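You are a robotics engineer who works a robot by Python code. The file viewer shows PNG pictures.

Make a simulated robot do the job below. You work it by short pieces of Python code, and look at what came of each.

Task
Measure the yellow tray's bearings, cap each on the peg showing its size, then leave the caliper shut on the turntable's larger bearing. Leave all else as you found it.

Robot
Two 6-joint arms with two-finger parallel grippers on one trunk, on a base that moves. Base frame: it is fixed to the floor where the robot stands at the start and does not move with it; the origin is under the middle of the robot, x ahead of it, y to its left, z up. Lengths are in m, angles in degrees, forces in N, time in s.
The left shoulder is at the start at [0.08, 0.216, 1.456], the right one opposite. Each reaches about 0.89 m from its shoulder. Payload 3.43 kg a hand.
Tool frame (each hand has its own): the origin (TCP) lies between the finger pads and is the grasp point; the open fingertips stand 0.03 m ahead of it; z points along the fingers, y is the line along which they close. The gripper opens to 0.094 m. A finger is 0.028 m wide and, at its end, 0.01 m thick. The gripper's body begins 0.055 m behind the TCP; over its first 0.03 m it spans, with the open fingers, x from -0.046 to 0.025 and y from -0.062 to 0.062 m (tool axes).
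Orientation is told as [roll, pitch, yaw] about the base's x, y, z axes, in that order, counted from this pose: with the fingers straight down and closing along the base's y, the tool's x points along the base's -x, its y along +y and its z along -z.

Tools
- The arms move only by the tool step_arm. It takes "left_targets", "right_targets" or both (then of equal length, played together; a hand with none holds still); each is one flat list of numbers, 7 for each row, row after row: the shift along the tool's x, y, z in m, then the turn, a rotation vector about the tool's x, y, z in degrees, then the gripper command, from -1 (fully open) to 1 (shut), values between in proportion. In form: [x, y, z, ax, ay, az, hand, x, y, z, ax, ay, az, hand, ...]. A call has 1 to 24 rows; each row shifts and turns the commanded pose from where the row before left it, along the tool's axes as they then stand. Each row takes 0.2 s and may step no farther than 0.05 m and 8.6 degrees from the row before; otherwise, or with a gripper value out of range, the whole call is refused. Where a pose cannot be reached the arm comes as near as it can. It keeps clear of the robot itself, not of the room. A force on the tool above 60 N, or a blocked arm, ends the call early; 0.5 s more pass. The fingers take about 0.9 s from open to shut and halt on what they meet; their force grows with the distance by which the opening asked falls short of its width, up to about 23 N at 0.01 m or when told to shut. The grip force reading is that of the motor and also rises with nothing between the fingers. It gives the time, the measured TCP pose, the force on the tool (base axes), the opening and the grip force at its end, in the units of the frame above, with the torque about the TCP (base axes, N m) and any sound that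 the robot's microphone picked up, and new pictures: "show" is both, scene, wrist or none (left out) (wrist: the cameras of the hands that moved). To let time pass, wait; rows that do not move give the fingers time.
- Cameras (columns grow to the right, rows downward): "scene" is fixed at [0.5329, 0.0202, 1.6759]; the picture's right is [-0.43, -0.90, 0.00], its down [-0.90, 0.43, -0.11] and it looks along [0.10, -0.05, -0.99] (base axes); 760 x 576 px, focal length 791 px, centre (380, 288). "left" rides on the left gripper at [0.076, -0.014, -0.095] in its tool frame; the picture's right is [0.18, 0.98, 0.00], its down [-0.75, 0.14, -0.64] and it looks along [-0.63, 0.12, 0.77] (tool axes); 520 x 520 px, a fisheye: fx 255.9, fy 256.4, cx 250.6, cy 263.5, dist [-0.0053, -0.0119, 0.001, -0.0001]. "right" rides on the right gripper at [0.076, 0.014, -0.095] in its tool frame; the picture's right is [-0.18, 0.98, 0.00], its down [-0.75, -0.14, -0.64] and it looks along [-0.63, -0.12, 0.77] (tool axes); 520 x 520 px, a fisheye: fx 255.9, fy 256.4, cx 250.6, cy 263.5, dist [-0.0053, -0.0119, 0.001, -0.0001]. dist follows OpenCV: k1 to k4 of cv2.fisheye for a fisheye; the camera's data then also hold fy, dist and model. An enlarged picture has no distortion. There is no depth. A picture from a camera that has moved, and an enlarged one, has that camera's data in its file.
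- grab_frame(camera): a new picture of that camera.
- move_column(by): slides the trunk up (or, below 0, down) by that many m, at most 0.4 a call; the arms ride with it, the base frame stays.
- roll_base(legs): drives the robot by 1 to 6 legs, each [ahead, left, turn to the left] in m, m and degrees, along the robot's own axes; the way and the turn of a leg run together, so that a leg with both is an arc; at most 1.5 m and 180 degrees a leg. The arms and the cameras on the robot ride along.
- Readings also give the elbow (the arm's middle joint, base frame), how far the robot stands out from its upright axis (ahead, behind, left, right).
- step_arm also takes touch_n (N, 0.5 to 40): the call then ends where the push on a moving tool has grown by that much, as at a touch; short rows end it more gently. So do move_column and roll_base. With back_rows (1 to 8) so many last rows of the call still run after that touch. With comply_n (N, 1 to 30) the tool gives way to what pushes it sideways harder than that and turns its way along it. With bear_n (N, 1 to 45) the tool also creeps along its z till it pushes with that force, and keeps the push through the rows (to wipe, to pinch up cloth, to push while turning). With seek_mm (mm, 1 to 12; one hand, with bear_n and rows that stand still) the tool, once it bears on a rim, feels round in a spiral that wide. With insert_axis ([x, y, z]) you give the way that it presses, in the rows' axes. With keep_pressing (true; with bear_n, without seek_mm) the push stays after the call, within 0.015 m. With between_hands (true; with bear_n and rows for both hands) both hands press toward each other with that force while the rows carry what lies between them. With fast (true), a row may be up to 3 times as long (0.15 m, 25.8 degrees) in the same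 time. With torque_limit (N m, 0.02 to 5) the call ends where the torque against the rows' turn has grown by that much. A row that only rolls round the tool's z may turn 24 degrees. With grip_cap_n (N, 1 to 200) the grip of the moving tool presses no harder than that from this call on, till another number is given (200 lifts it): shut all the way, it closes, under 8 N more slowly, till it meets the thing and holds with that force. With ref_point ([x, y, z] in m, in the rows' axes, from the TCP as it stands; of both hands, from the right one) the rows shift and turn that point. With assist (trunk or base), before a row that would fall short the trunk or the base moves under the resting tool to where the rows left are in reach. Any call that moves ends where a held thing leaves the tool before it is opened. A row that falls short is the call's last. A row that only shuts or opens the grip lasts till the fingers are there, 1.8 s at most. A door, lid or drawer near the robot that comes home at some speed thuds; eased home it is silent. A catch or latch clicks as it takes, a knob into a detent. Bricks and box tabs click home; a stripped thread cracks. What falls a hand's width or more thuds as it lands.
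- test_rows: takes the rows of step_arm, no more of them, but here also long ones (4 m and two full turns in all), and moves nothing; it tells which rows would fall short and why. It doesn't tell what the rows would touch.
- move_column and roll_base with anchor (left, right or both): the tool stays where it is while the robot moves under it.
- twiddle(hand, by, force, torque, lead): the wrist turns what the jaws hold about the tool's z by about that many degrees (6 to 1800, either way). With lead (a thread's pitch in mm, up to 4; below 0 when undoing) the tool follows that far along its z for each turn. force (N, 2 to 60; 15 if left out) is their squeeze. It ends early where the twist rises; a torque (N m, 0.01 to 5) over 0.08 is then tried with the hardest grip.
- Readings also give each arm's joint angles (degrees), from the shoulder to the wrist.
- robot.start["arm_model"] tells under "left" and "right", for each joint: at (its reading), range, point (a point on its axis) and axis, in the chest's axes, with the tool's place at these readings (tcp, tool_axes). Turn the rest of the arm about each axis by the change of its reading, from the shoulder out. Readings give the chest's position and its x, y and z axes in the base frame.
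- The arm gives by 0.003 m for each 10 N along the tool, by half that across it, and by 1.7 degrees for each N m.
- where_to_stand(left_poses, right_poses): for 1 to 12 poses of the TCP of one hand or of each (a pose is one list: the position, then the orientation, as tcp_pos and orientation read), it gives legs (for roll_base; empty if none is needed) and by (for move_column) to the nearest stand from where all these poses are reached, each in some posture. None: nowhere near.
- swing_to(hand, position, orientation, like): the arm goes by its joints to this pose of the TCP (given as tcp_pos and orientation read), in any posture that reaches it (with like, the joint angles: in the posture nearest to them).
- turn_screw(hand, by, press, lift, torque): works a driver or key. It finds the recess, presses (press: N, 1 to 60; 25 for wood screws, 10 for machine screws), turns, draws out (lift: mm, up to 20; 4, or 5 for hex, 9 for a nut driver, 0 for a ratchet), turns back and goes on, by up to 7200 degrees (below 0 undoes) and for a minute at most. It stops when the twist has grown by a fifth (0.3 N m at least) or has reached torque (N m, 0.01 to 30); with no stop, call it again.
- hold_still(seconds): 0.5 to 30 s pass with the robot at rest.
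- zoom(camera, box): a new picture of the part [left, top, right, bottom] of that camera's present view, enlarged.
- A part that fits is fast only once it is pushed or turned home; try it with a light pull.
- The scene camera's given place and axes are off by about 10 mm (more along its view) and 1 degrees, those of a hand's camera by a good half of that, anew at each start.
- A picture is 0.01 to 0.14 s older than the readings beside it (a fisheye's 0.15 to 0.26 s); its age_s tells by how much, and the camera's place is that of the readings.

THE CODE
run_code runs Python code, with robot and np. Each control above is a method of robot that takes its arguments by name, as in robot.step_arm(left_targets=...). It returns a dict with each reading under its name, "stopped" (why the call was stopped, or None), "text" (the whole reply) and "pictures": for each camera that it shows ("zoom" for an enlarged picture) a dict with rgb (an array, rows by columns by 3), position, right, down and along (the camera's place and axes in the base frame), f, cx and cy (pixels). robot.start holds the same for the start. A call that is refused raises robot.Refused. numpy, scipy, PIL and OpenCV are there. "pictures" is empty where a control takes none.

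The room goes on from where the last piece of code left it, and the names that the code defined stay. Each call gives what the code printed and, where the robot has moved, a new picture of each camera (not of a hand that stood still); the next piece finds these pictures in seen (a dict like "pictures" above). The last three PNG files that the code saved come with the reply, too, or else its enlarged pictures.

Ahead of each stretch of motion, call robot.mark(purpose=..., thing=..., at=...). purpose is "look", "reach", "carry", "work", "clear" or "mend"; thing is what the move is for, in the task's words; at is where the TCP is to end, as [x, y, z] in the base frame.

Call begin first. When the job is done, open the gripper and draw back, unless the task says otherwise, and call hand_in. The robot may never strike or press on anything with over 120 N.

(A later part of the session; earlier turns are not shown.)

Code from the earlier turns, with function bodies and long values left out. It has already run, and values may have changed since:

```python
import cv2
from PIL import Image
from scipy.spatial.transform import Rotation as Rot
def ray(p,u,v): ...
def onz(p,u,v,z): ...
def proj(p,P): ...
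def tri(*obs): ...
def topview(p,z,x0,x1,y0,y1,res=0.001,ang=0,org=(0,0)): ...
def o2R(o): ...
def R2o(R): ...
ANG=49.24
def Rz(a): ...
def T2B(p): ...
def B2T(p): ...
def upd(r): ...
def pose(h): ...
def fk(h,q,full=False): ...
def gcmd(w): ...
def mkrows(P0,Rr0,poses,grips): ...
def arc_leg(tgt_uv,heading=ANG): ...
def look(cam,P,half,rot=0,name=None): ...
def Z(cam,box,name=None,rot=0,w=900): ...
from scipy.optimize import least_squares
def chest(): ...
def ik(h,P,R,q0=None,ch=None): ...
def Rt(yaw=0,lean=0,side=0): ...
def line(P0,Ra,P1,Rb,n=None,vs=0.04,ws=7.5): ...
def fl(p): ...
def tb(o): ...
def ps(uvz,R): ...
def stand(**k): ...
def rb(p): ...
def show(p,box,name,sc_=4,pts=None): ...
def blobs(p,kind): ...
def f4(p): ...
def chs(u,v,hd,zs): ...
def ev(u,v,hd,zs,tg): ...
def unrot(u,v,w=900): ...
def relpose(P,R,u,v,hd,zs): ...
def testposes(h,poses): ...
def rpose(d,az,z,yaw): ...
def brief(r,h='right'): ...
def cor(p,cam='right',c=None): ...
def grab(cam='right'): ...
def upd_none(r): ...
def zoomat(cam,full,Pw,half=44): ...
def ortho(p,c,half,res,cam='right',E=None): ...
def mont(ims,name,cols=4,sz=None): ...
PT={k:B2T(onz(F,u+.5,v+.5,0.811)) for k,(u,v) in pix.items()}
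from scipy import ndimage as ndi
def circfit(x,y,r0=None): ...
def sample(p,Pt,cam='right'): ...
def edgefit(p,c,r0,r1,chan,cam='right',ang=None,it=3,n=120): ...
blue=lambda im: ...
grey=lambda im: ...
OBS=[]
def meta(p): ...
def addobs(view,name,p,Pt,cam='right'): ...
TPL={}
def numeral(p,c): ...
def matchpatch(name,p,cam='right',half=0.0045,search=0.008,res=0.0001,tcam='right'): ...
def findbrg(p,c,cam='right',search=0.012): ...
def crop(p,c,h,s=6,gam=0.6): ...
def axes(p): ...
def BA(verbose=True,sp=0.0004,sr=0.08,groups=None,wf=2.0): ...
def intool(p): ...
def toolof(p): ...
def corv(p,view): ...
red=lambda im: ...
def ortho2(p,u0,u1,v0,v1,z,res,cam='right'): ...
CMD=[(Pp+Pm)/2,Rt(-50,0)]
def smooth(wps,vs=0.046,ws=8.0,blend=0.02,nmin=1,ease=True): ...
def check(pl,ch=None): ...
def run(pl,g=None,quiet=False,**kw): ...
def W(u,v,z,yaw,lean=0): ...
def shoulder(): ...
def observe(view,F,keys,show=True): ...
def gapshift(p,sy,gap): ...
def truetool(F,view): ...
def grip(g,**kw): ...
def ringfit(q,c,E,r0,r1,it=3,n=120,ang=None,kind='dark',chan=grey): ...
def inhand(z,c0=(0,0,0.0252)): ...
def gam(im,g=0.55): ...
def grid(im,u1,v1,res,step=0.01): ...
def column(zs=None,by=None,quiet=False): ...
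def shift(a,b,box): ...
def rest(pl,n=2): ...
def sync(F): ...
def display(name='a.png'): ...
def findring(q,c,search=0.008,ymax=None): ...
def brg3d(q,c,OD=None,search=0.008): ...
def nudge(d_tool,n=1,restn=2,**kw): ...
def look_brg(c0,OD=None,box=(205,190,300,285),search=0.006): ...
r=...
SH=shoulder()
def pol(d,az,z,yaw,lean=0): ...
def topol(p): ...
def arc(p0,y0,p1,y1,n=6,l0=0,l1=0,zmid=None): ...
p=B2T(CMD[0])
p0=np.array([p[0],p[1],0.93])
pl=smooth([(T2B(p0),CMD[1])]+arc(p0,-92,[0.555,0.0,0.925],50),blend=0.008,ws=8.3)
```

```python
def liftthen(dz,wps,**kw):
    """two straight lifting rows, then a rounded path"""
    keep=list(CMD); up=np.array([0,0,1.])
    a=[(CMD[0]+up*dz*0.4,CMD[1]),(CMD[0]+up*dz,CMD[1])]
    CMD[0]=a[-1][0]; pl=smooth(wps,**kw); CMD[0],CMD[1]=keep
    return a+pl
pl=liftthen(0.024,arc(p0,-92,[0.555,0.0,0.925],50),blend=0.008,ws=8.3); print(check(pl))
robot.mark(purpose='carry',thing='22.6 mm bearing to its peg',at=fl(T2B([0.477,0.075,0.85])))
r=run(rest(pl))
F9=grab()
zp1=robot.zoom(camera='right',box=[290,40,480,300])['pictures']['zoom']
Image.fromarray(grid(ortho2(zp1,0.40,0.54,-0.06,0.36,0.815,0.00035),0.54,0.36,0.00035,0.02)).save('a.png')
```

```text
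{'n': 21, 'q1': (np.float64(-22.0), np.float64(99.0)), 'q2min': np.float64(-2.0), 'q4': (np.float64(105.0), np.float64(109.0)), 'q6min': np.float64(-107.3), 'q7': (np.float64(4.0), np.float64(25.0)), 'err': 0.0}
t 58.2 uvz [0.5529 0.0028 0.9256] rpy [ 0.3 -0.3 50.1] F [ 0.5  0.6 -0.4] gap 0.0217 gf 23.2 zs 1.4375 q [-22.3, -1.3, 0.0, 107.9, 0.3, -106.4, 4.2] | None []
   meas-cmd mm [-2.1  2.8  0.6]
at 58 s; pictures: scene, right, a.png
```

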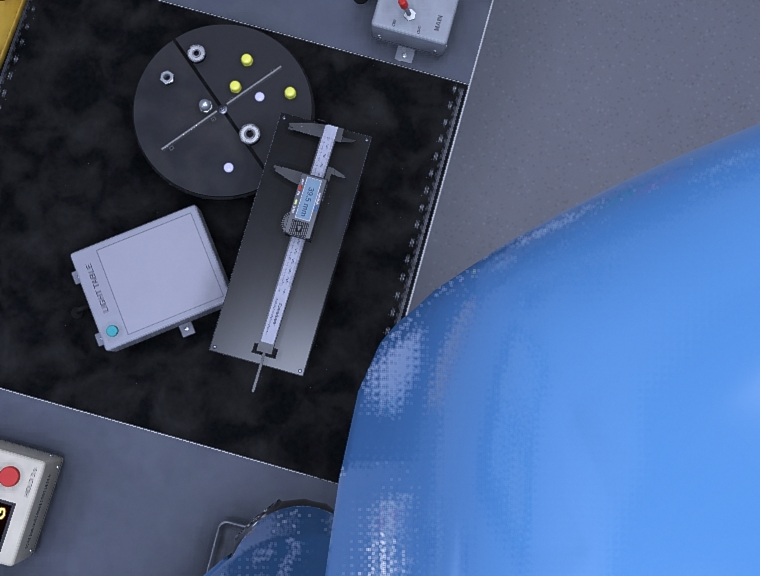

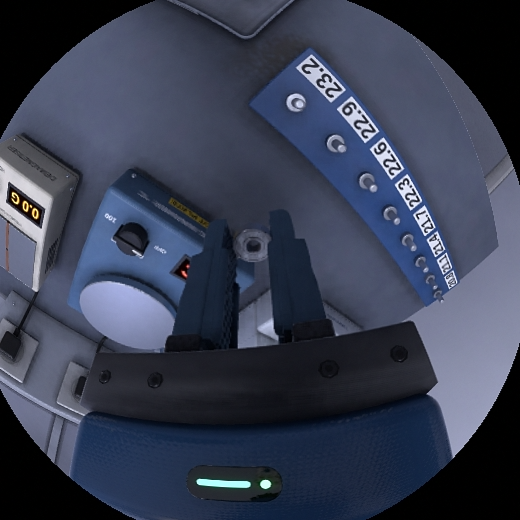

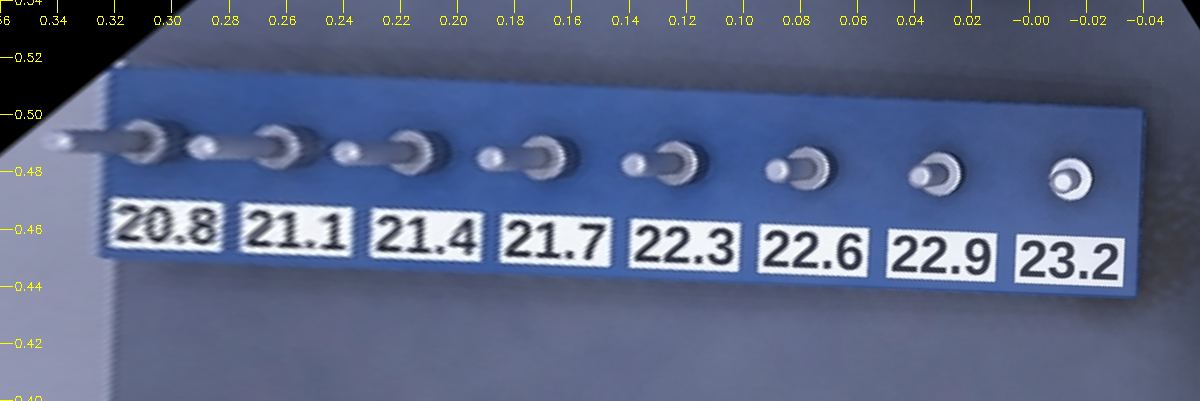

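```python
for k in range(8):
    PT[f'k{k}']=np.array([0.4775+0.00187*k,-0.0148+0.0461*k,0.815])
    PT[f'l{k}']=np.array([0.449+0.0017*k,-0.0142+0.0451*k,0.815])
V9={k:zoomat('right',F9,T2B(PT[k])) for k in PT if k[0] in 'kl'}
mont([ortho(V9[f'k{k}'],PT[f'k{k}']+[0,0.005,0],0.018,0.00012) for k in range(4)]+[ortho(V9[f'l{k}'],PT[f'l{k}'],0.018,0.00012) for k in range(4)],'a.png')
Image.fromarray(cv2.resize(V9['k3']['rgb'],(1000,1000),interpolation=cv2.INTER_CUBIC)).save('b.png')
zl=Z('left',[40,160,127,210],'c.png',180,w=1000)
print(B2T(cor(F9)['position']))
```

```text
[ 0.4902 -0.0509  1.0137]
at 58 s; pictures: a.png, b.png, c.png
```

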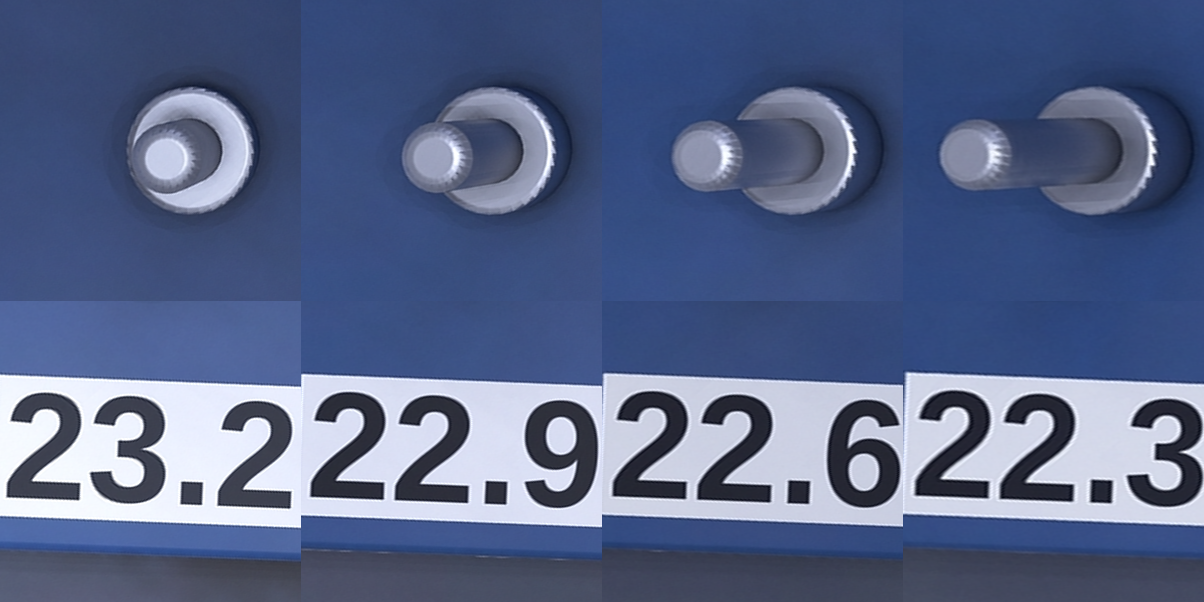

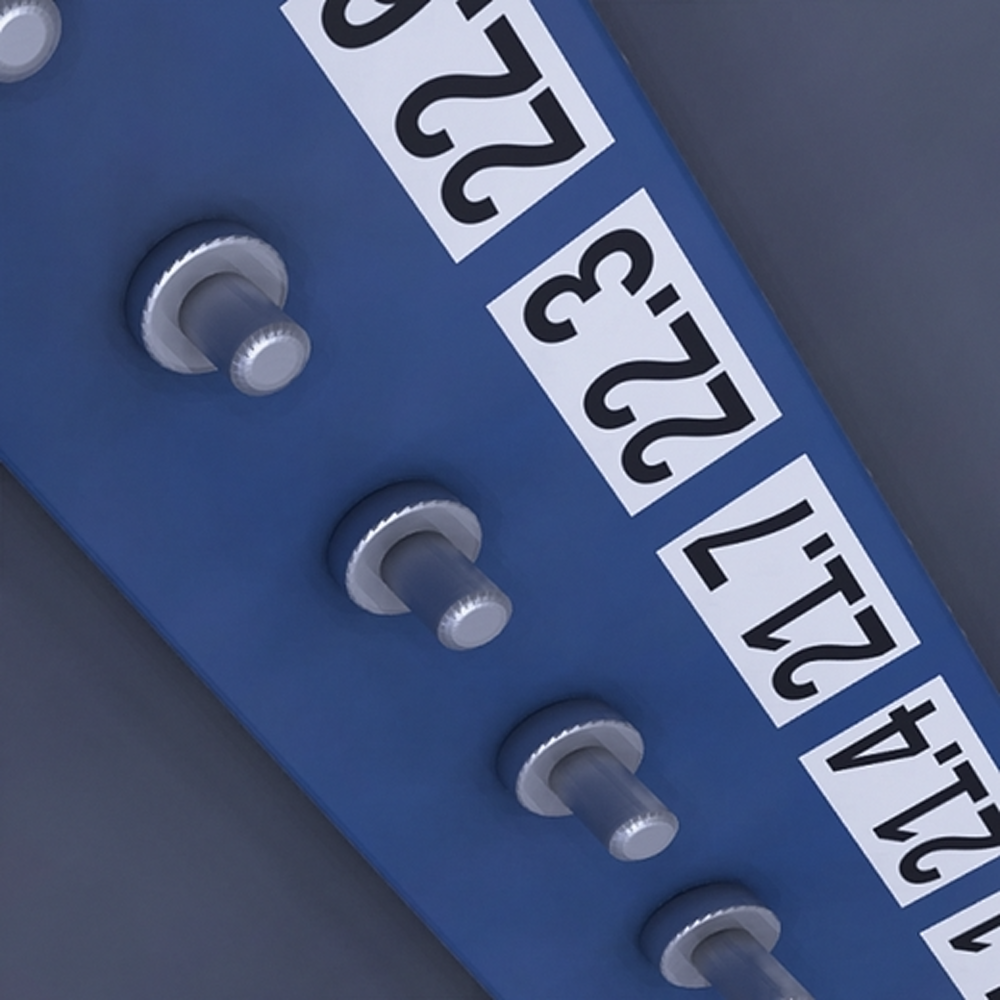

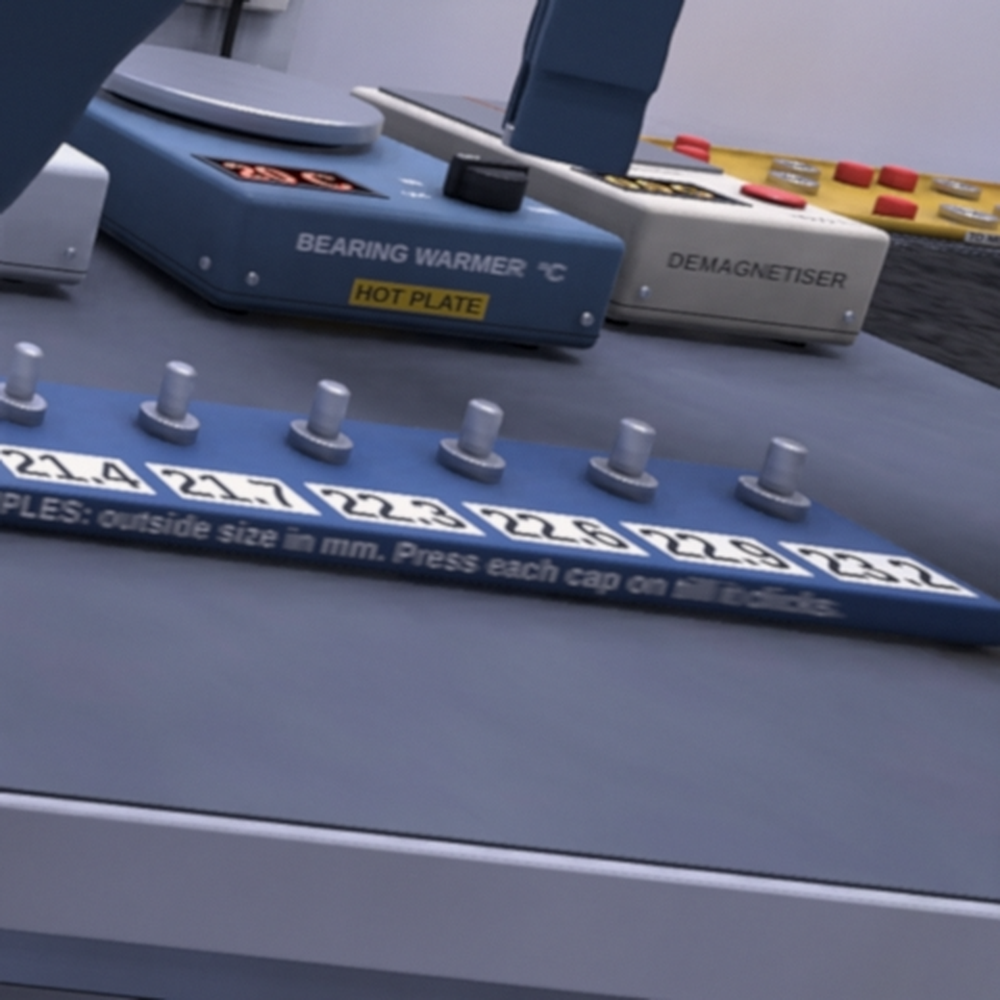

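```python
ETB=Rz(ANG)[:,:2]
def pegtop(p,c,cam='right',search=0.004,q=None):
    q=q or cor(p,cam); n=int((search+0.0042)/0.0001); g=np.arange(-n,n+1)*0.0001; X,Y=np.meshgrid(g,g,indexing='ij')
    uv=(proj(q,T2B(c)+np.stack([X,Y],-1)@ETB.T)-0.5).astype(np.float32); im=cv2.remap(p['rgb'],uv[...,0],uv[...,1],cv2.INTER_LINEAR).astype(np.float32)[...,0]
    g=np.arange(-42,43)*0.0001; rr=np.hypot(*np.meshgrid(g,g)); t=np.where(rr<0.0022,1.,np.where(rr<0.0037,0.4,0)).astype(np.float32)
    m=cv2.matchTemplate(im,t,cv2.TM_CCOEFF_NORMED); i,j=np.unravel_index(m.argmax(),m.shape); k=(m.shape[0]-1)/2
    c=np.array(c)+np.array([(i-k)*0.0001,(j-k)*0.0001,0])
    return c,m.max()
ims=[]
for k in range(8):
    c0=PT[f'k{k}']+[0,0,0.0155]; c,s=pegtop(V9[f'k{k}'],c0); 
    PT[f'p{k}']=c; addobs('v9',f'p{k}',V9[f'k{k}'],c)
    l=B2T(onz(cor(F9),*proj(cor(F9),T2B(PT[f'l{k}'])),0.810)); PT[f'l{k}']=l; addobs('v9',f'l{k}',V9[f'l{k}'],l); TPL[f'l{k}']=(V9[f'l{k}'],OBS[-1][4],OBS[-1][5])
    print(k,c,round(s,2),l); im=ortho(V9[f'k{k}'],c,0.008,0.00006); cv2.circle(im,(133,133),38,(255,0,0),1); cv2.circle(im,(133,133),65,(255,0,0),1); ims.append(im)
mont(ims,'a.png')
def over(pt,inh,zb,yaw,lean=0):
    """TCP pose that puts the held thing's point inh (tool frame) at table point (pt[0],pt[1],zb)"""
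    R=Rt(yaw,lean); return (T2B([pt[0],pt[1],zb])-R@np.asarray(inh,float),R)
INH=np.array([-0.00385,0,0.0322])
CMD[0]=0.5*(toolof(F9)[0]+pose('right')[0])
pl=smooth([over(PT['p2'],INH,0.852,87.7)]); print(check(pl))
r=run(rest(pl))
F10=grab()
zp2=robot.zoom(camera='right',box=[200,90,380,300])['pictures']['zoom']
Image.fromarray(cv2.resize(zp2['rgb'],(1000,1000),interpolation=cv2.INTER_CUBIC)).save('b.png')
```

```text
0 [ 0.478  -0.0145  0.8305] 0.7 [ 0.448  -0.0133  0.81  ]
1 [0.4795 0.0308 0.8305] 0.81 [0.4497 0.033  0.81  ]
2 [0.4812 0.0767 0.8305] 0.81 [0.4514 0.0792 0.81  ]
3 [0.4831 0.1228 0.8305] 0.79 [0.4532 0.1254 0.81  ]
4 [0.485  0.1688 0.8305] 0.76 [0.4549 0.1717 0.81  ]
5 [0.4869 0.2149 0.8305] 0.73 [0.4567 0.2179 0.81  ]
6 [0.4887 0.2611 0.8305] 0.72 [0.4584 0.2641 0.81  ]
7 [0.4907 0.3079 0.8305] 0.67 [0.4602 0.3104 0.81  ]
{'n': 6, 'q1': (np.float64(-38.0), np.float64(-25.0)), 'q2min': np.float64(-1.0), 'q4': (np.float64(96.0), np.float64(107.0)), 'q6min': np.float64(-105.7), 'q7': (np.float64(-18.0), np.float64(2.0)), 'err': 0.0}
t 59.9 uvz [0.4826 0.0704 0.8861] rpy [-0.3 -0.3 88. ] F [ 0.3  0.3 -0.5] gap 0.0217 gf 23.0 zs 1.4375 q [-37.8, 2.4, 0.0, 96.7, -0.2, -98.7, -18.2] | None []
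   meas-cmd mm [ 1.5 -2.5  1.9]
at 60 s; pictures: scene, right, a.png, b.png
```

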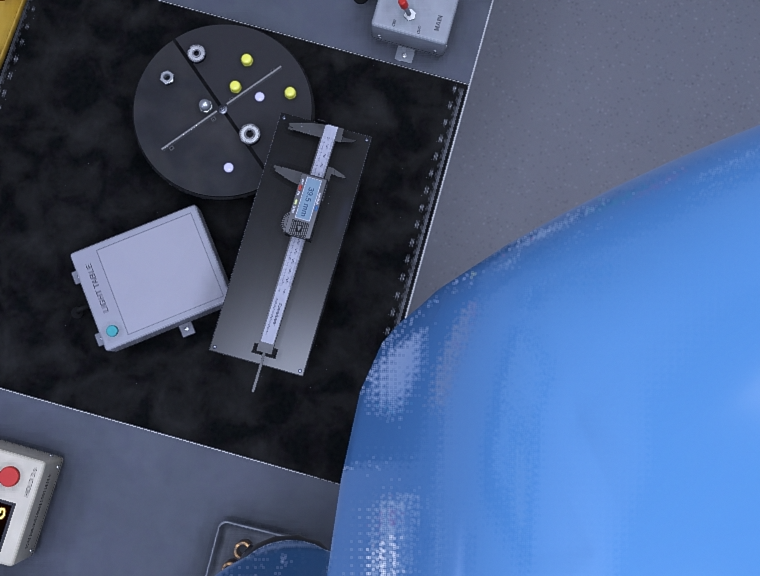

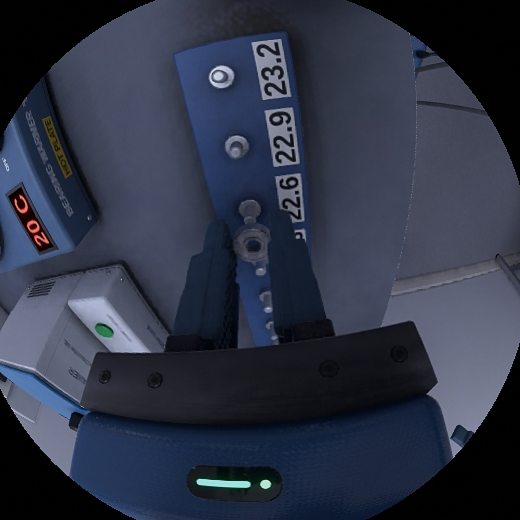

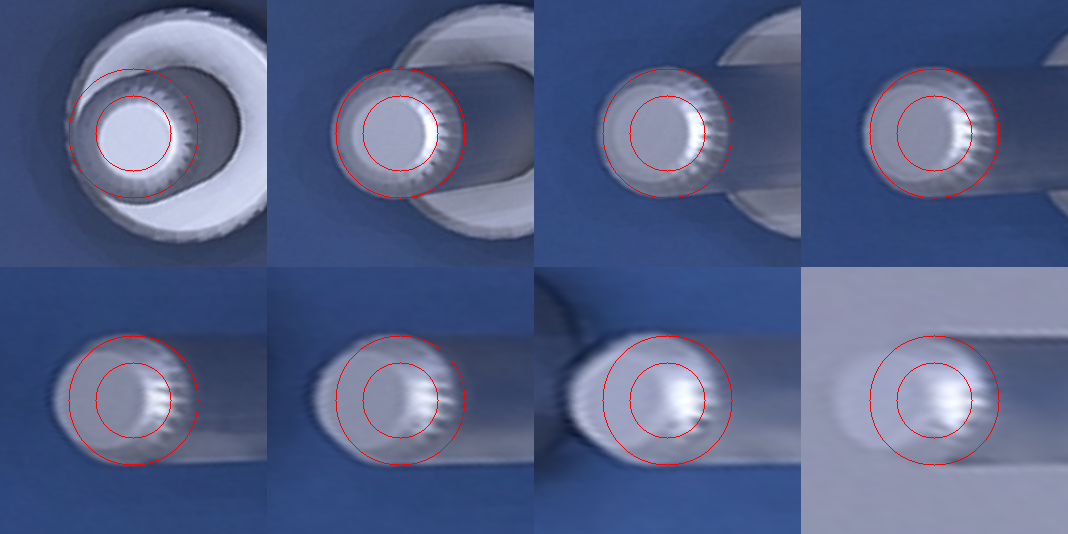

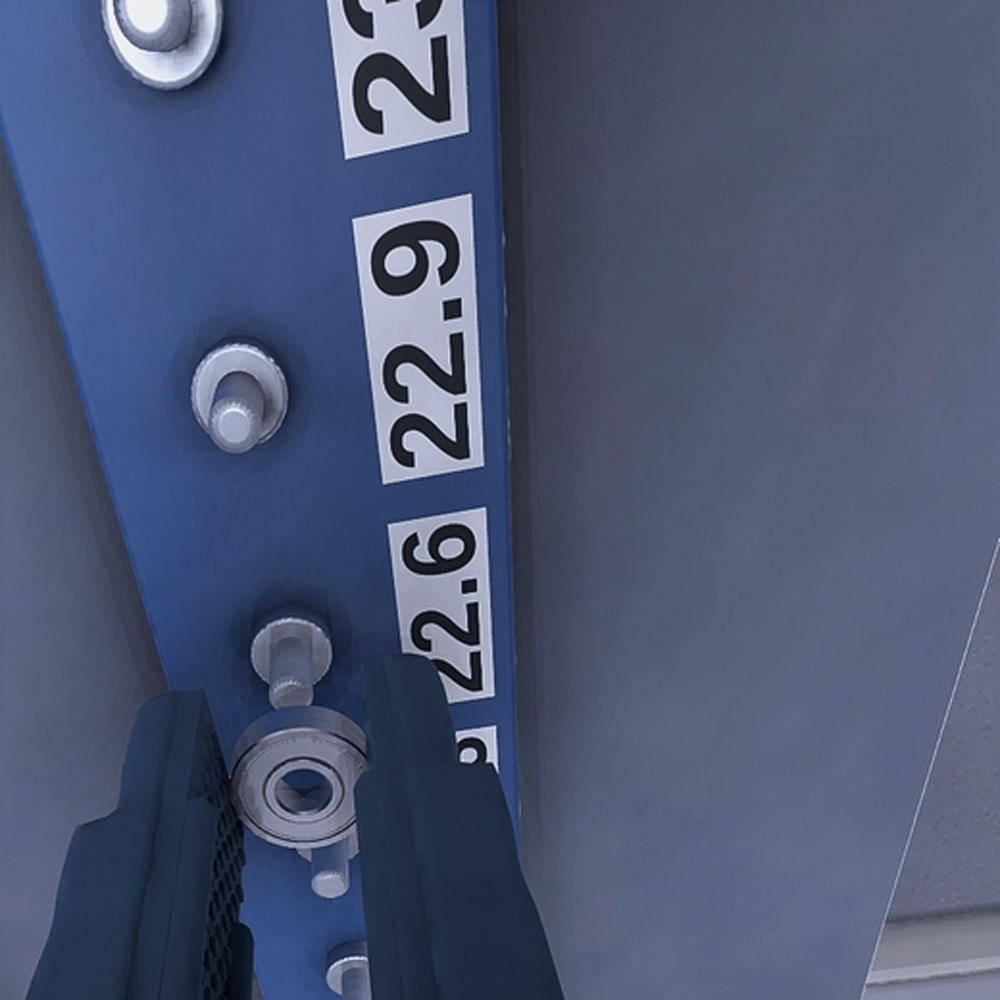

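```python
OBS[:]=[o for o in OBS if o[1][0]!='p']
redc=lambda im: im[...,0]
def collar(p,c,q=None,search=0.004,ang=None):
    q=q or cor(p); n=int((search+0.009)/0.0002); g=np.arange(-n,n+1)*0.0002; X,Y=np.meshgrid(g,g,indexing='ij')
    uv=(proj(q,T2B(c)+np.stack([X,Y],-1)@ETB.T)-0.5).astype(np.float32); im=cv2.remap(p['rgb'],uv[...,0],uv[...,1],cv2.INTER_LINEAR).astype(np.float32)[...,0]
    im=np.minimum(im,np.percentile(im,88))
    g=np.arange(-45,46)*0.0002; rr=np.hypot(*np.meshgrid(g,g)); t=(rr<0.0076).astype(np.float32)
    m=cv2.matchTemplate(im,t,cv2.TM_CCOEFF_NORMED); i,j=np.unravel_index(m.argmax(),m.shape); k=(m.shape[0]-1)/2
    c=np.array(c)+np.array([(i-k)*0.0002,(j-k)*0.0002,0])
    d=c-B2T(q['position']); a0=np.degrees(np.arctan2(d[1],d[0]))
    ang=a0+np.r_[np.arange(45,130,2),-np.arange(45,130,2)] if ang is None else ang
    lo=np.percentile(im,30); ch=lambda im_: np.minimum(im_[...,0],lo+40)
    cw,rad,e=ringfit(q,T2B(c),ETB,0.0066,0.0086,ang=ang,kind='fall',chan=ch)
    return B2T(cw),rad,e
ims=[]
for k in range(8):
    c,rad,e=collar(V9[f'k{k}'],PT[f'k{k}']); print(k,c,round(rad*2000,2),round(e*1000,3)); PT[f'k{k}']=c
    if k<6: addobs('v9',f'k{k}',V9[f'k{k}'],c)
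    im=ortho(V9[f'k{k}'],c,0.012,0.00009); cv2.circle(im,(133,133),int(rad/0.00009),(255,0,0),1); ims.append(im)
V10={}
for k in (0,1,2,4):
    V10[f'k{k}']=zoomat('right',F10,T2B(PT[f'k{k}']))
    c,rad,e=collar(V10[f'k{k}'],PT[f'k{k}']); print(k,(c-PT[f'k{k}'])*1000,round(rad*2000,2),round(e*1000,3))
    if k<3: addobs('v10',f'k{k}',V10[f'k{k}'],c)
    im=ortho(V10[f'k{k}'],c,0.012,0.00009); cv2.circle(im,(133,133),int(rad/0.00009),(255,0,0),1); ims.append(im)
for k in (0,1,2):
    V10[f'l{k}']=zoomat('right',F10,T2B(PT[f'l{k}']),55)
    c,s=matchpatch(f'l{k}',V10[f'l{k}'],half=0.008); print('l',k,(c-PT[f'l{k}'])*1000,s)
    if s>0.9: addobs('v10',f'l{k}',V10[f'l{k}'],c)
mont(ims,'a.png')
```

```text
0 [ 0.4775 -0.0146  0.815 ] 15.21 0.024
1 [0.4793 0.0314 0.815 ] 15.31 0.018
2 [0.4812 0.0775 0.815 ] 15.36 0.02
3 [0.4831 0.1238 0.815 ] 15.45 0.026
4 [0.4849 0.1702 0.815 ] 15.51 0.026
5 [0.4868 0.2165 0.815 ] 15.52 0.041
6 [0.4887 0.2632 0.815 ] 15.67 0.035
7 [0.4906 0.31   0.815 ] 15.78 0.048
0 [ 3.6675 -1.6538  0.    ] 15.33 0.025
1 [ 3.7878 -1.5189  0.    ] 15.41 0.017
2 [ 3.8794 -1.3835  0.    ] 15.52 0.021
4 [ 3.8589 -1.2776  0.    ] 16.2 0.012
l 0 [ 3.4225 -1.4855  0.    ] 0.9942546486854553
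l 1 [ 3.57   -1.2981  0.    ] 0.9973545074462891
l 2 [ 3.7452 -1.3236  0.    ] 0.945696234703064
at 60 s; pictures: a.png
```

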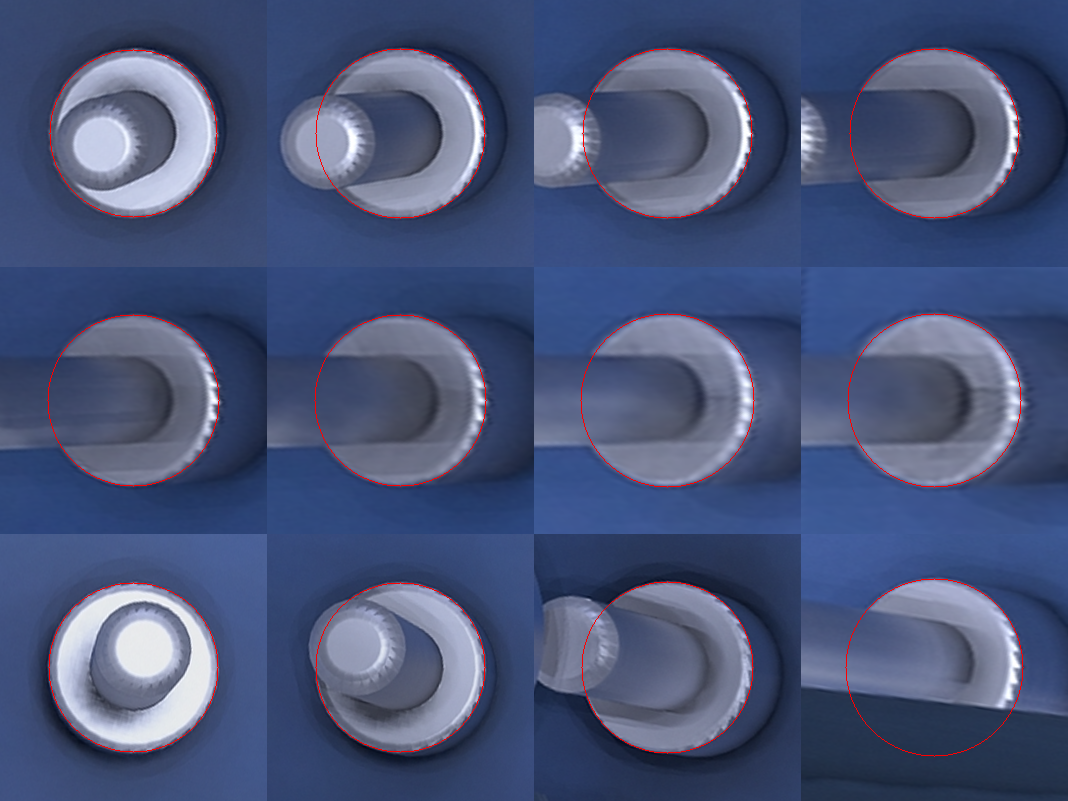

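```python
zl=Z('left',[40,160,127,247])
Image.fromarray(cv2.resize(np.rot90(zl['rgb'],2).copy(),(1040,1040),interpolation=cv2.INTER_CUBIC)).save('b.png')
TL={}
for k in (1,2,3,4):
    im=ortho(zl,PT[f'l{k}'],0.03,0.0002,'left'); TL[k]=im
mont(list(TL.values()),'a.png')
```

```text
at 60 s; pictures: b.png, a.png
```

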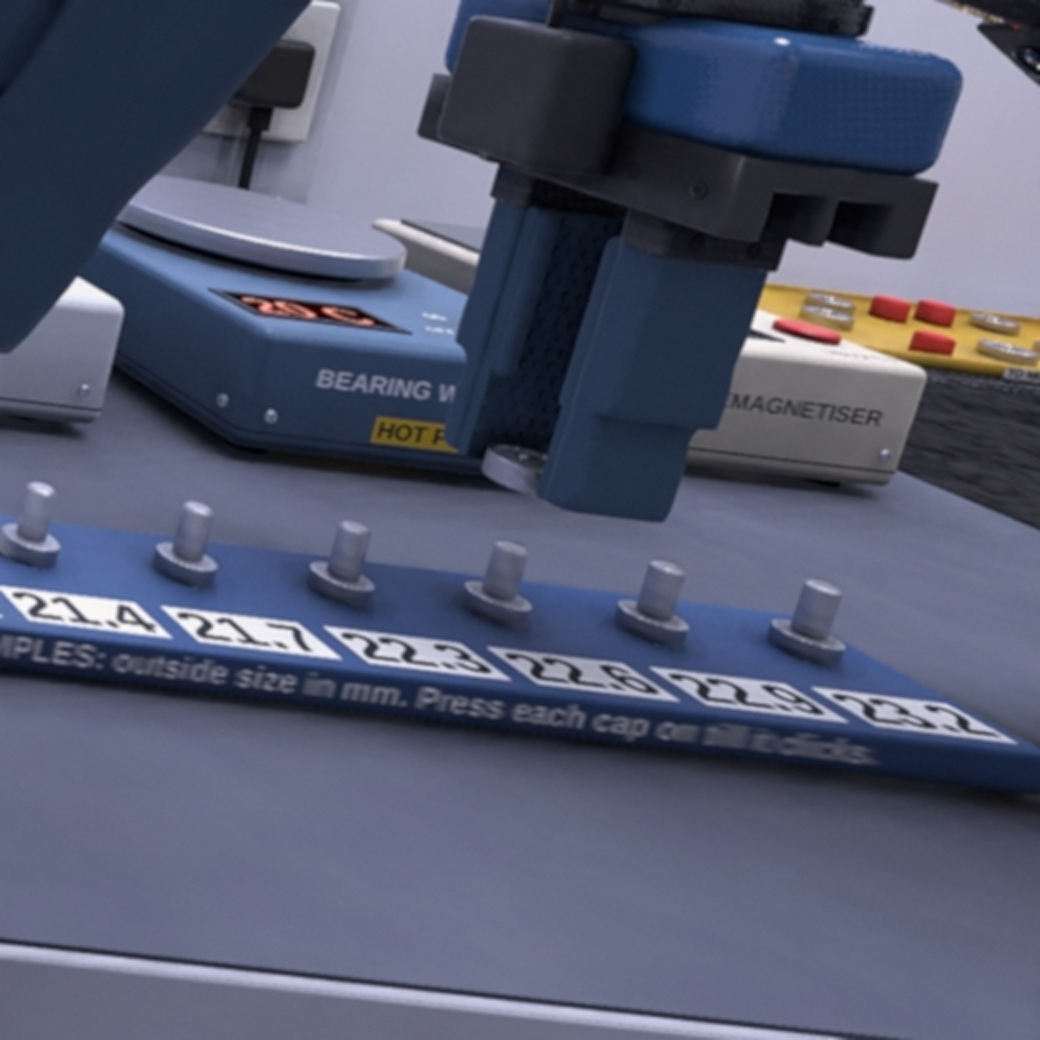

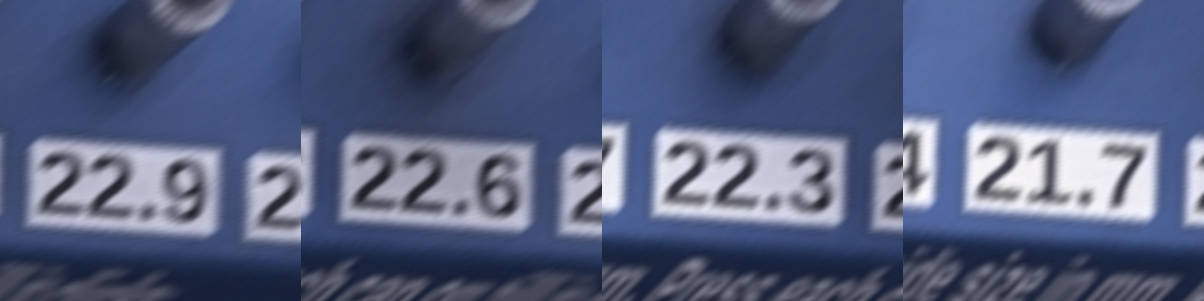

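```python
c,z=look_brg([-0.0039,0,0.0252],22.6)
Pt_,Rt_=toolof(F10)
kc,_,_=collar(V10['k2'],PT['k2']); print('collar in tool',Rt_.T@(T2B(kc)-Pt_))
a=np.linspace(0,2*np.pi,60); circ=np.stack([np.cos(a),np.sin(a),0*a],1)
def overlay(sh,name):
    S=8; c0=proj(zl,T2B(kc+[0,0,0.02]))
    im=crop(zl,(c0[0]+sh[0],c0[1]+sh[1]),60,S,0.7)
    def dr(Pw,col):
        uv=(proj(zl,Pw)-c0+60)*S; cv2.polylines(im,[uv.astype(np.int32)],False,col,1)
    for dz in (0,0.007): dr(Pt_+(np.array([c[0],c[1],c[2]+dz])+circ*0.0113)@Rt_.T,(255,255,0))
    dr(T2B(kc)+circ*0.0076,(255,0,0)); dr(T2B(kc)+[0,0,-0.005]+circ*0.0076,(255,0,0)); dr(T2B(kc)+[0,0,0.0155]+circ*0.0025,(255,0,0))
    Image.fromarray(im).save(name)
c0=proj(zl,T2B(kc)); sh=np.array([520-498/2,520-600/2])-c0; print(sh)
overlay(sh,'a.png')
```

```text
bearing in tool mm [-3.83 -0.05 25.18] groove 9.782 err 0.038
collar in tool [-0.0046 -0.0019  0.0706]
[-10.0909 -11.9991]
at 60 s; pictures: a.png
```

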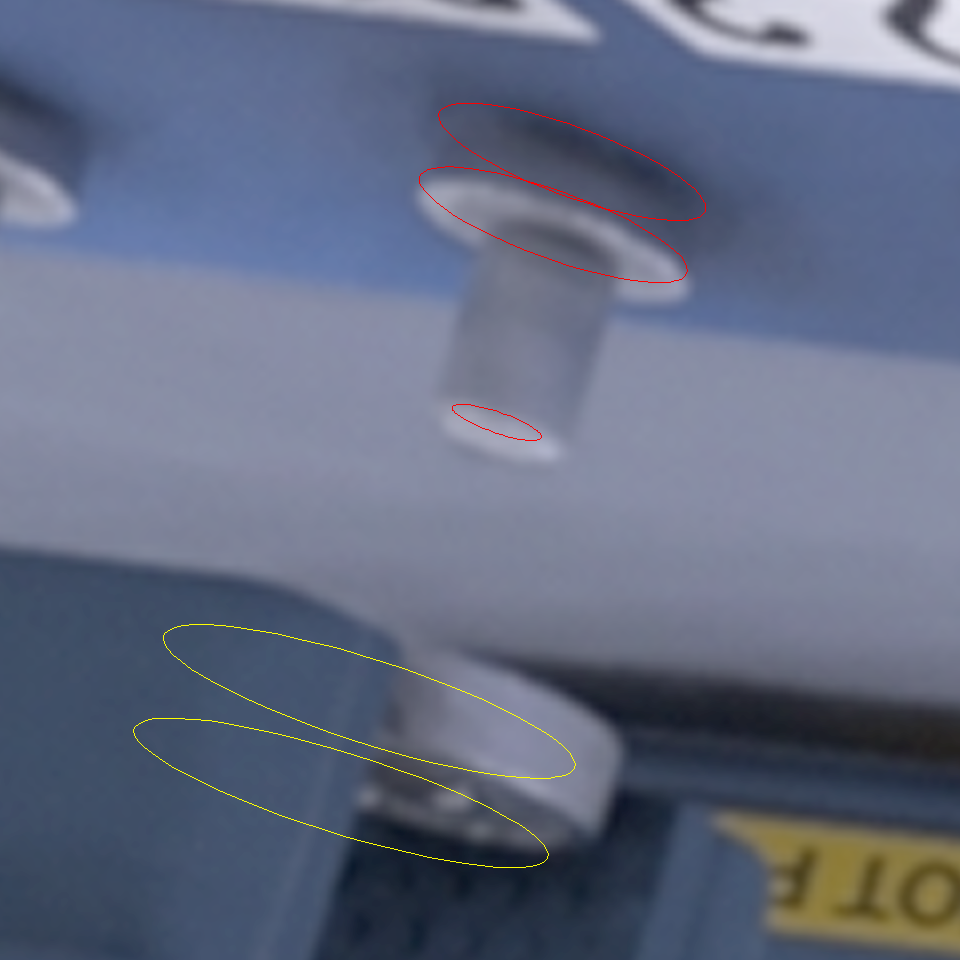

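```python
BM=dict(a0=-0.038,a1=-0.0205,b0=-0.0193,b1=0.0193,hc=0.0045,rc=0.00745); SP=0.045
BO=np.array([0.4815,-0.0170,0.819]); BTH=-2.3     # board origin (table frame, as seen in view 10) and turn
OCC=set()     # pegs whose collar is covered
def bmodel(m,ks,cols):
    P=[];N=[];kind=[]
    for k in ks:
        for t in np.linspace(0.06,0.94,22):
            v=k*SP+m['b0']+t*(m['b1']-m['b0'])
            P+=[[m['a0'],v,-m['hc']],[m['a1'],v,-m['hc']]];N+=[[-1,0,0],[1,0,0]];kind+=[0,0]
        for t in np.linspace(0.1,0.9,16):
            u=m['a0']+t*(m['a1']-m['a0'])
            P+=[[u,k*SP+m['b0'],-m['hc']],[u,k*SP+m['b1'],-m['hc']]];N+=[[0,-1,0],[0,1,0]];kind+=[0,0]
    for k in cols:
        for a in np.radians(np.r_[np.arange(-50,41,5),np.arange(140,231,5)]):
            n=[np.cos(a),np.sin(a),0]; P.append([m['rc']*n[0],k*SP+m['rc']*n[1],0]);N.append(n);kind.append(1)
    return np.array(P),np.array(N,float),np.array(kind)
def b2w(P,x):
    """board points to base frame; x: 6 corrections"""
    R=Rz(ANG+BTH)@Rot.from_rotvec(x[3:]).as_matrix()
    piv=np.array([0,x_piv[0],0])
    return T2B(BO)+Rz(ANG+BTH)@(piv+x[:3])+(P-piv)@R.T
x_piv=[0.09]
def bsearch(q,P,N,x,w):
    s=np.linspace(-w,w,81); Pw=b2w((P[:,None]+N[:,None]*s[None,:,None]).reshape(-1,3),x).reshape(len(P),len(s),3)
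    uv=proj(q,Pw); ins=((uv>3)&(uv<517)).all((1,2))
    I=cv2.remap(q['rgb'].astype(np.float32),(uv[...,0]-.5).astype(np.float32),(uv[...,1]-.5).astype(np.float32),cv2.INTER_LINEAR)
    ch=np.minimum(I[...,0]/np.maximum(I[...,2],20),0.85)     # grey/white high, blue low
    g=-ndi.gaussian_filter1d(ch,max(1.5,0.00015/(s[1]-s[0])),axis=1,order=1); k=g.argmax(1); i=np.arange(len(P))
    outb=I[i,np.minimum(k+14,80)]; inn=ch[i,np.maximum(k-8,0)]
    ok=ins&(k>4)&(k<76)&(inn>0.7)&(outb[:,0]/np.maximum(outb[:,2],1)<0.62)
    return uv[i,k],ok
def bres(q,P,N,uv,x):
    a=proj(q,b2w(P,x)); t=proj(q,b2w(P+np.cross(N,[0,0,1])*1e-4,x))-a; t/=np.linalg.norm(t,axis=1)[:,None]
    return (uv-a)[:,0]*t[:,1]-(uv-a)[:,1]*t[:,0]
def boardfit(z,k,x0=None,dbg=None,ws=(0.005,0.002,0.0008),ks=None):
    q=cor(z); x_piv[0]=k*SP; x=np.zeros(6) if x0 is None else x0.copy()
    ks=ks or [j for j in range(k-2,k+2) if 0<=j<8]
    P,N,kind=bmodel(BM,ks,[j for j in ks if j not in OCC])
    for w in ws:
        uv,ok=bsearch(q,P,N,x,w)
        f=lambda y: np.r_[bres(q,P[ok],N[ok],uv[ok],y)/0.5,y[:3]/0.005,y[3:]/np.radians(0.25)]
        s=least_squares(f,x,loss='cauchy',f_scale=max(1.,w*1500),x_scale=[1e-3]*3+[1e-2]*3); x=s.x
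    e=bres(q,P[ok],N[ok],uv[ok],x)
    if dbg:
        im=cv2.resize(z['rgb'],(1040,1040),interpolation=cv2.INTER_CUBIC)
        for (u,v),o in zip(proj(q,b2w(P,x)),ok): cv2.circle(im,(int(u*2),int(v*2)),2,(0,255,0) if o else (255,0,0),-1)
        Image.fromarray(im).save(dbg)
    return x,(q,P,N,kind,uv,ok,ks),float(np.median(np.abs(e))),int((np.abs(e)<1).sum())
zp3=robot.zoom(camera='right',box=[190,40,350,235])['pictures']['zoom']
fits=[]
for z_,k,x0 in [(zp3,2,None),(zp2,2,None),(V9['k1'],1,np.array([-0.0037,0.0015,0,0,0,0])),(V9['l2'],2,np.array([-0.0037,0.0015,0,0,0,0])),(V9['k3'],3,np.array([-0.0037,0.0015,0,0,0,0]))]:
    x,d,e,n=boardfit(z_,k,x0,dbg='a.png' if z_ is zp3 else None,ws=(0.004,0.002,0.0015)); fits.append((x,d,k)); print((x[:3]*1000).round(2),np.degrees(x[3:]).round(2),e,n)
keys=list(BM)
def jf(y):
    m=dict(zip(keys,y[:6])); r=[]
    for i,(x,(q,P,N,kind,uv,ok,ks),k) in enumerate(fits):
        x_piv[0]=k*SP; P2_,N2,_=bmodel(m,ks,ks); xx=y[6+6*i:12+6*i]
        r+=[bres(q,P2_[ok],N2[ok],uv[ok],xx)/0.5,xx[:3]/0.005,xx[3:]/np.radians(0.25)]
    return np.concatenate(r)
s=least_squares(jf,np.r_[[BM[k] for k in keys],np.concatenate([f[0] for f in fits])],loss='cauchy',x_scale=1e-3)
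BM.update(zip(keys,s.x[:6])); print({k:round(v*1000,2) for k,v in BM.items()},np.median(np.abs(s.fun))*0.5)
for z_ in (zp3,zp2):
    x,d,e,n=boardfit(z_,2,dbg='a.png'); print((x[:3]*1000).round(2),np.degrees(x[3:]).round(2),e,n)
    Pt_,Rt_=toolof(z_); print('peg top in tool',(Rt_.T@(b2w(np.array([[0,2*SP,0.015]]),x)[0]-Pt_))*1000)
```

```text
[-0.65  1.    0.57] [ 0.57 -2.47 -0.17] 0.2473985949705641 326
[-0.57  0.97  0.36] [ 0.36 -2.15 -0.22] 0.3520257306837096 273
[-3.83  1.54  0.38] [ 0.25 -2.22 -0.03] 0.6263855617967296 209
[-3.91  1.91  0.06] [ 0.56 -2.3  -0.09] 0.3761590070489462 267
[-3.81  2.01  0.18] [ 0.49 -1.79 -0.1 ] 0.45623382833774395 283
{'a0': np.float64(-37.61), 'a1': np.float64(-20.45), 'b0': np.float64(-19.14), 'b1': np.float64(19.04), 'hc': np.float64(5.41), 'rc': np.float64(7.5)} 0.11213764373015984
[-0.64  1.02  0.34] [ 0.26  0.01 -0.14] 0.10541631042518312 281
peg top in tool [-2.409  -1.4993 51.2818]
[-0.61  0.99  0.34] [ 0.27 -0.02 -0.16] 0.14640899844694652 242
peg top in tool [-2.3806 -1.5203 51.2783]
at 60 s; pictures: a.png
```

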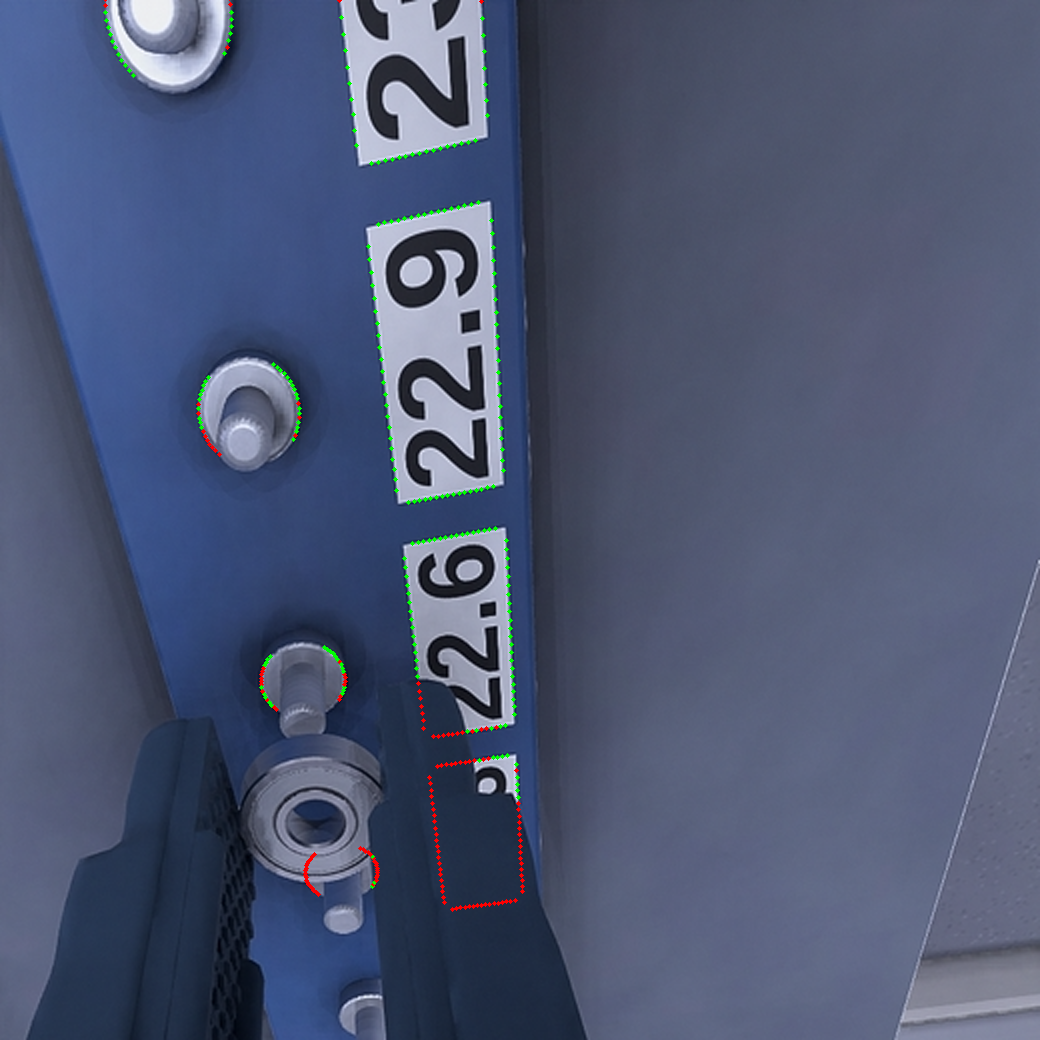

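```python
HP=0.015
def look_peg(k,inh,dbg=None,ws=(0.004,0.002,0.0008)):
    z=robot.zoom(camera='right',box=[195,55,365,245])['pictures']['zoom']
    x,d,e,n=boardfit(z,k,dbg=dbg,ws=ws); Pt_,Rt_=toolof(z)
    top=Rt_.T@(b2w(np.array([[0,k*SP,HP]]),x)[0]-Pt_); dl=top-np.asarray(inh)
    Rb=Rt_.T@Rz(ANG+BTH)@Rot.from_rotvec(x[3:]).as_matrix()
    print('peg-held mm',(dl*1000).round(2),'fit',round(e,2),n,'board shift',(x[:3]*1000).round(1),'peg axis in tool deg',np.degrees(-Rb[:2,2]).round(2),'pic-cmd',(CMD[1].T@(Pt_-CMD[0])*1000).round(1))
    return dl,z
CMD[0]=CMD[0]+T2B([0.0018,-0.0025,0.0006])     # back to the tracked aim
r=nudge([0.00145,-0.0015,0.016],n=2)
dl,z=look_peg(2,INH,'a.png')
```

```text
t 60.8 uvz [0.4839 0.0698 0.8698] rpy [-0.3 -0.3 87.9] F [ 0.6  0.4 -0.8] gap 0.0217 gf 22.9 zs 1.4375 q [-37.6, 2.1, 0.0, 94.1, -0.2, -96.0, -18.4] | None []
   meas-cmd mm [-0.4  0.9  1. ]
peg-held mm [-0.41 -0.78  3.35] fit 0.1 259 board shift [-1.3  0.6 -0.4] peg axis in tool deg [0.01 0.34] pic-cmd [-0.2  1.7 -0.3]
at 61 s; pictures: scene, right, a.png
```

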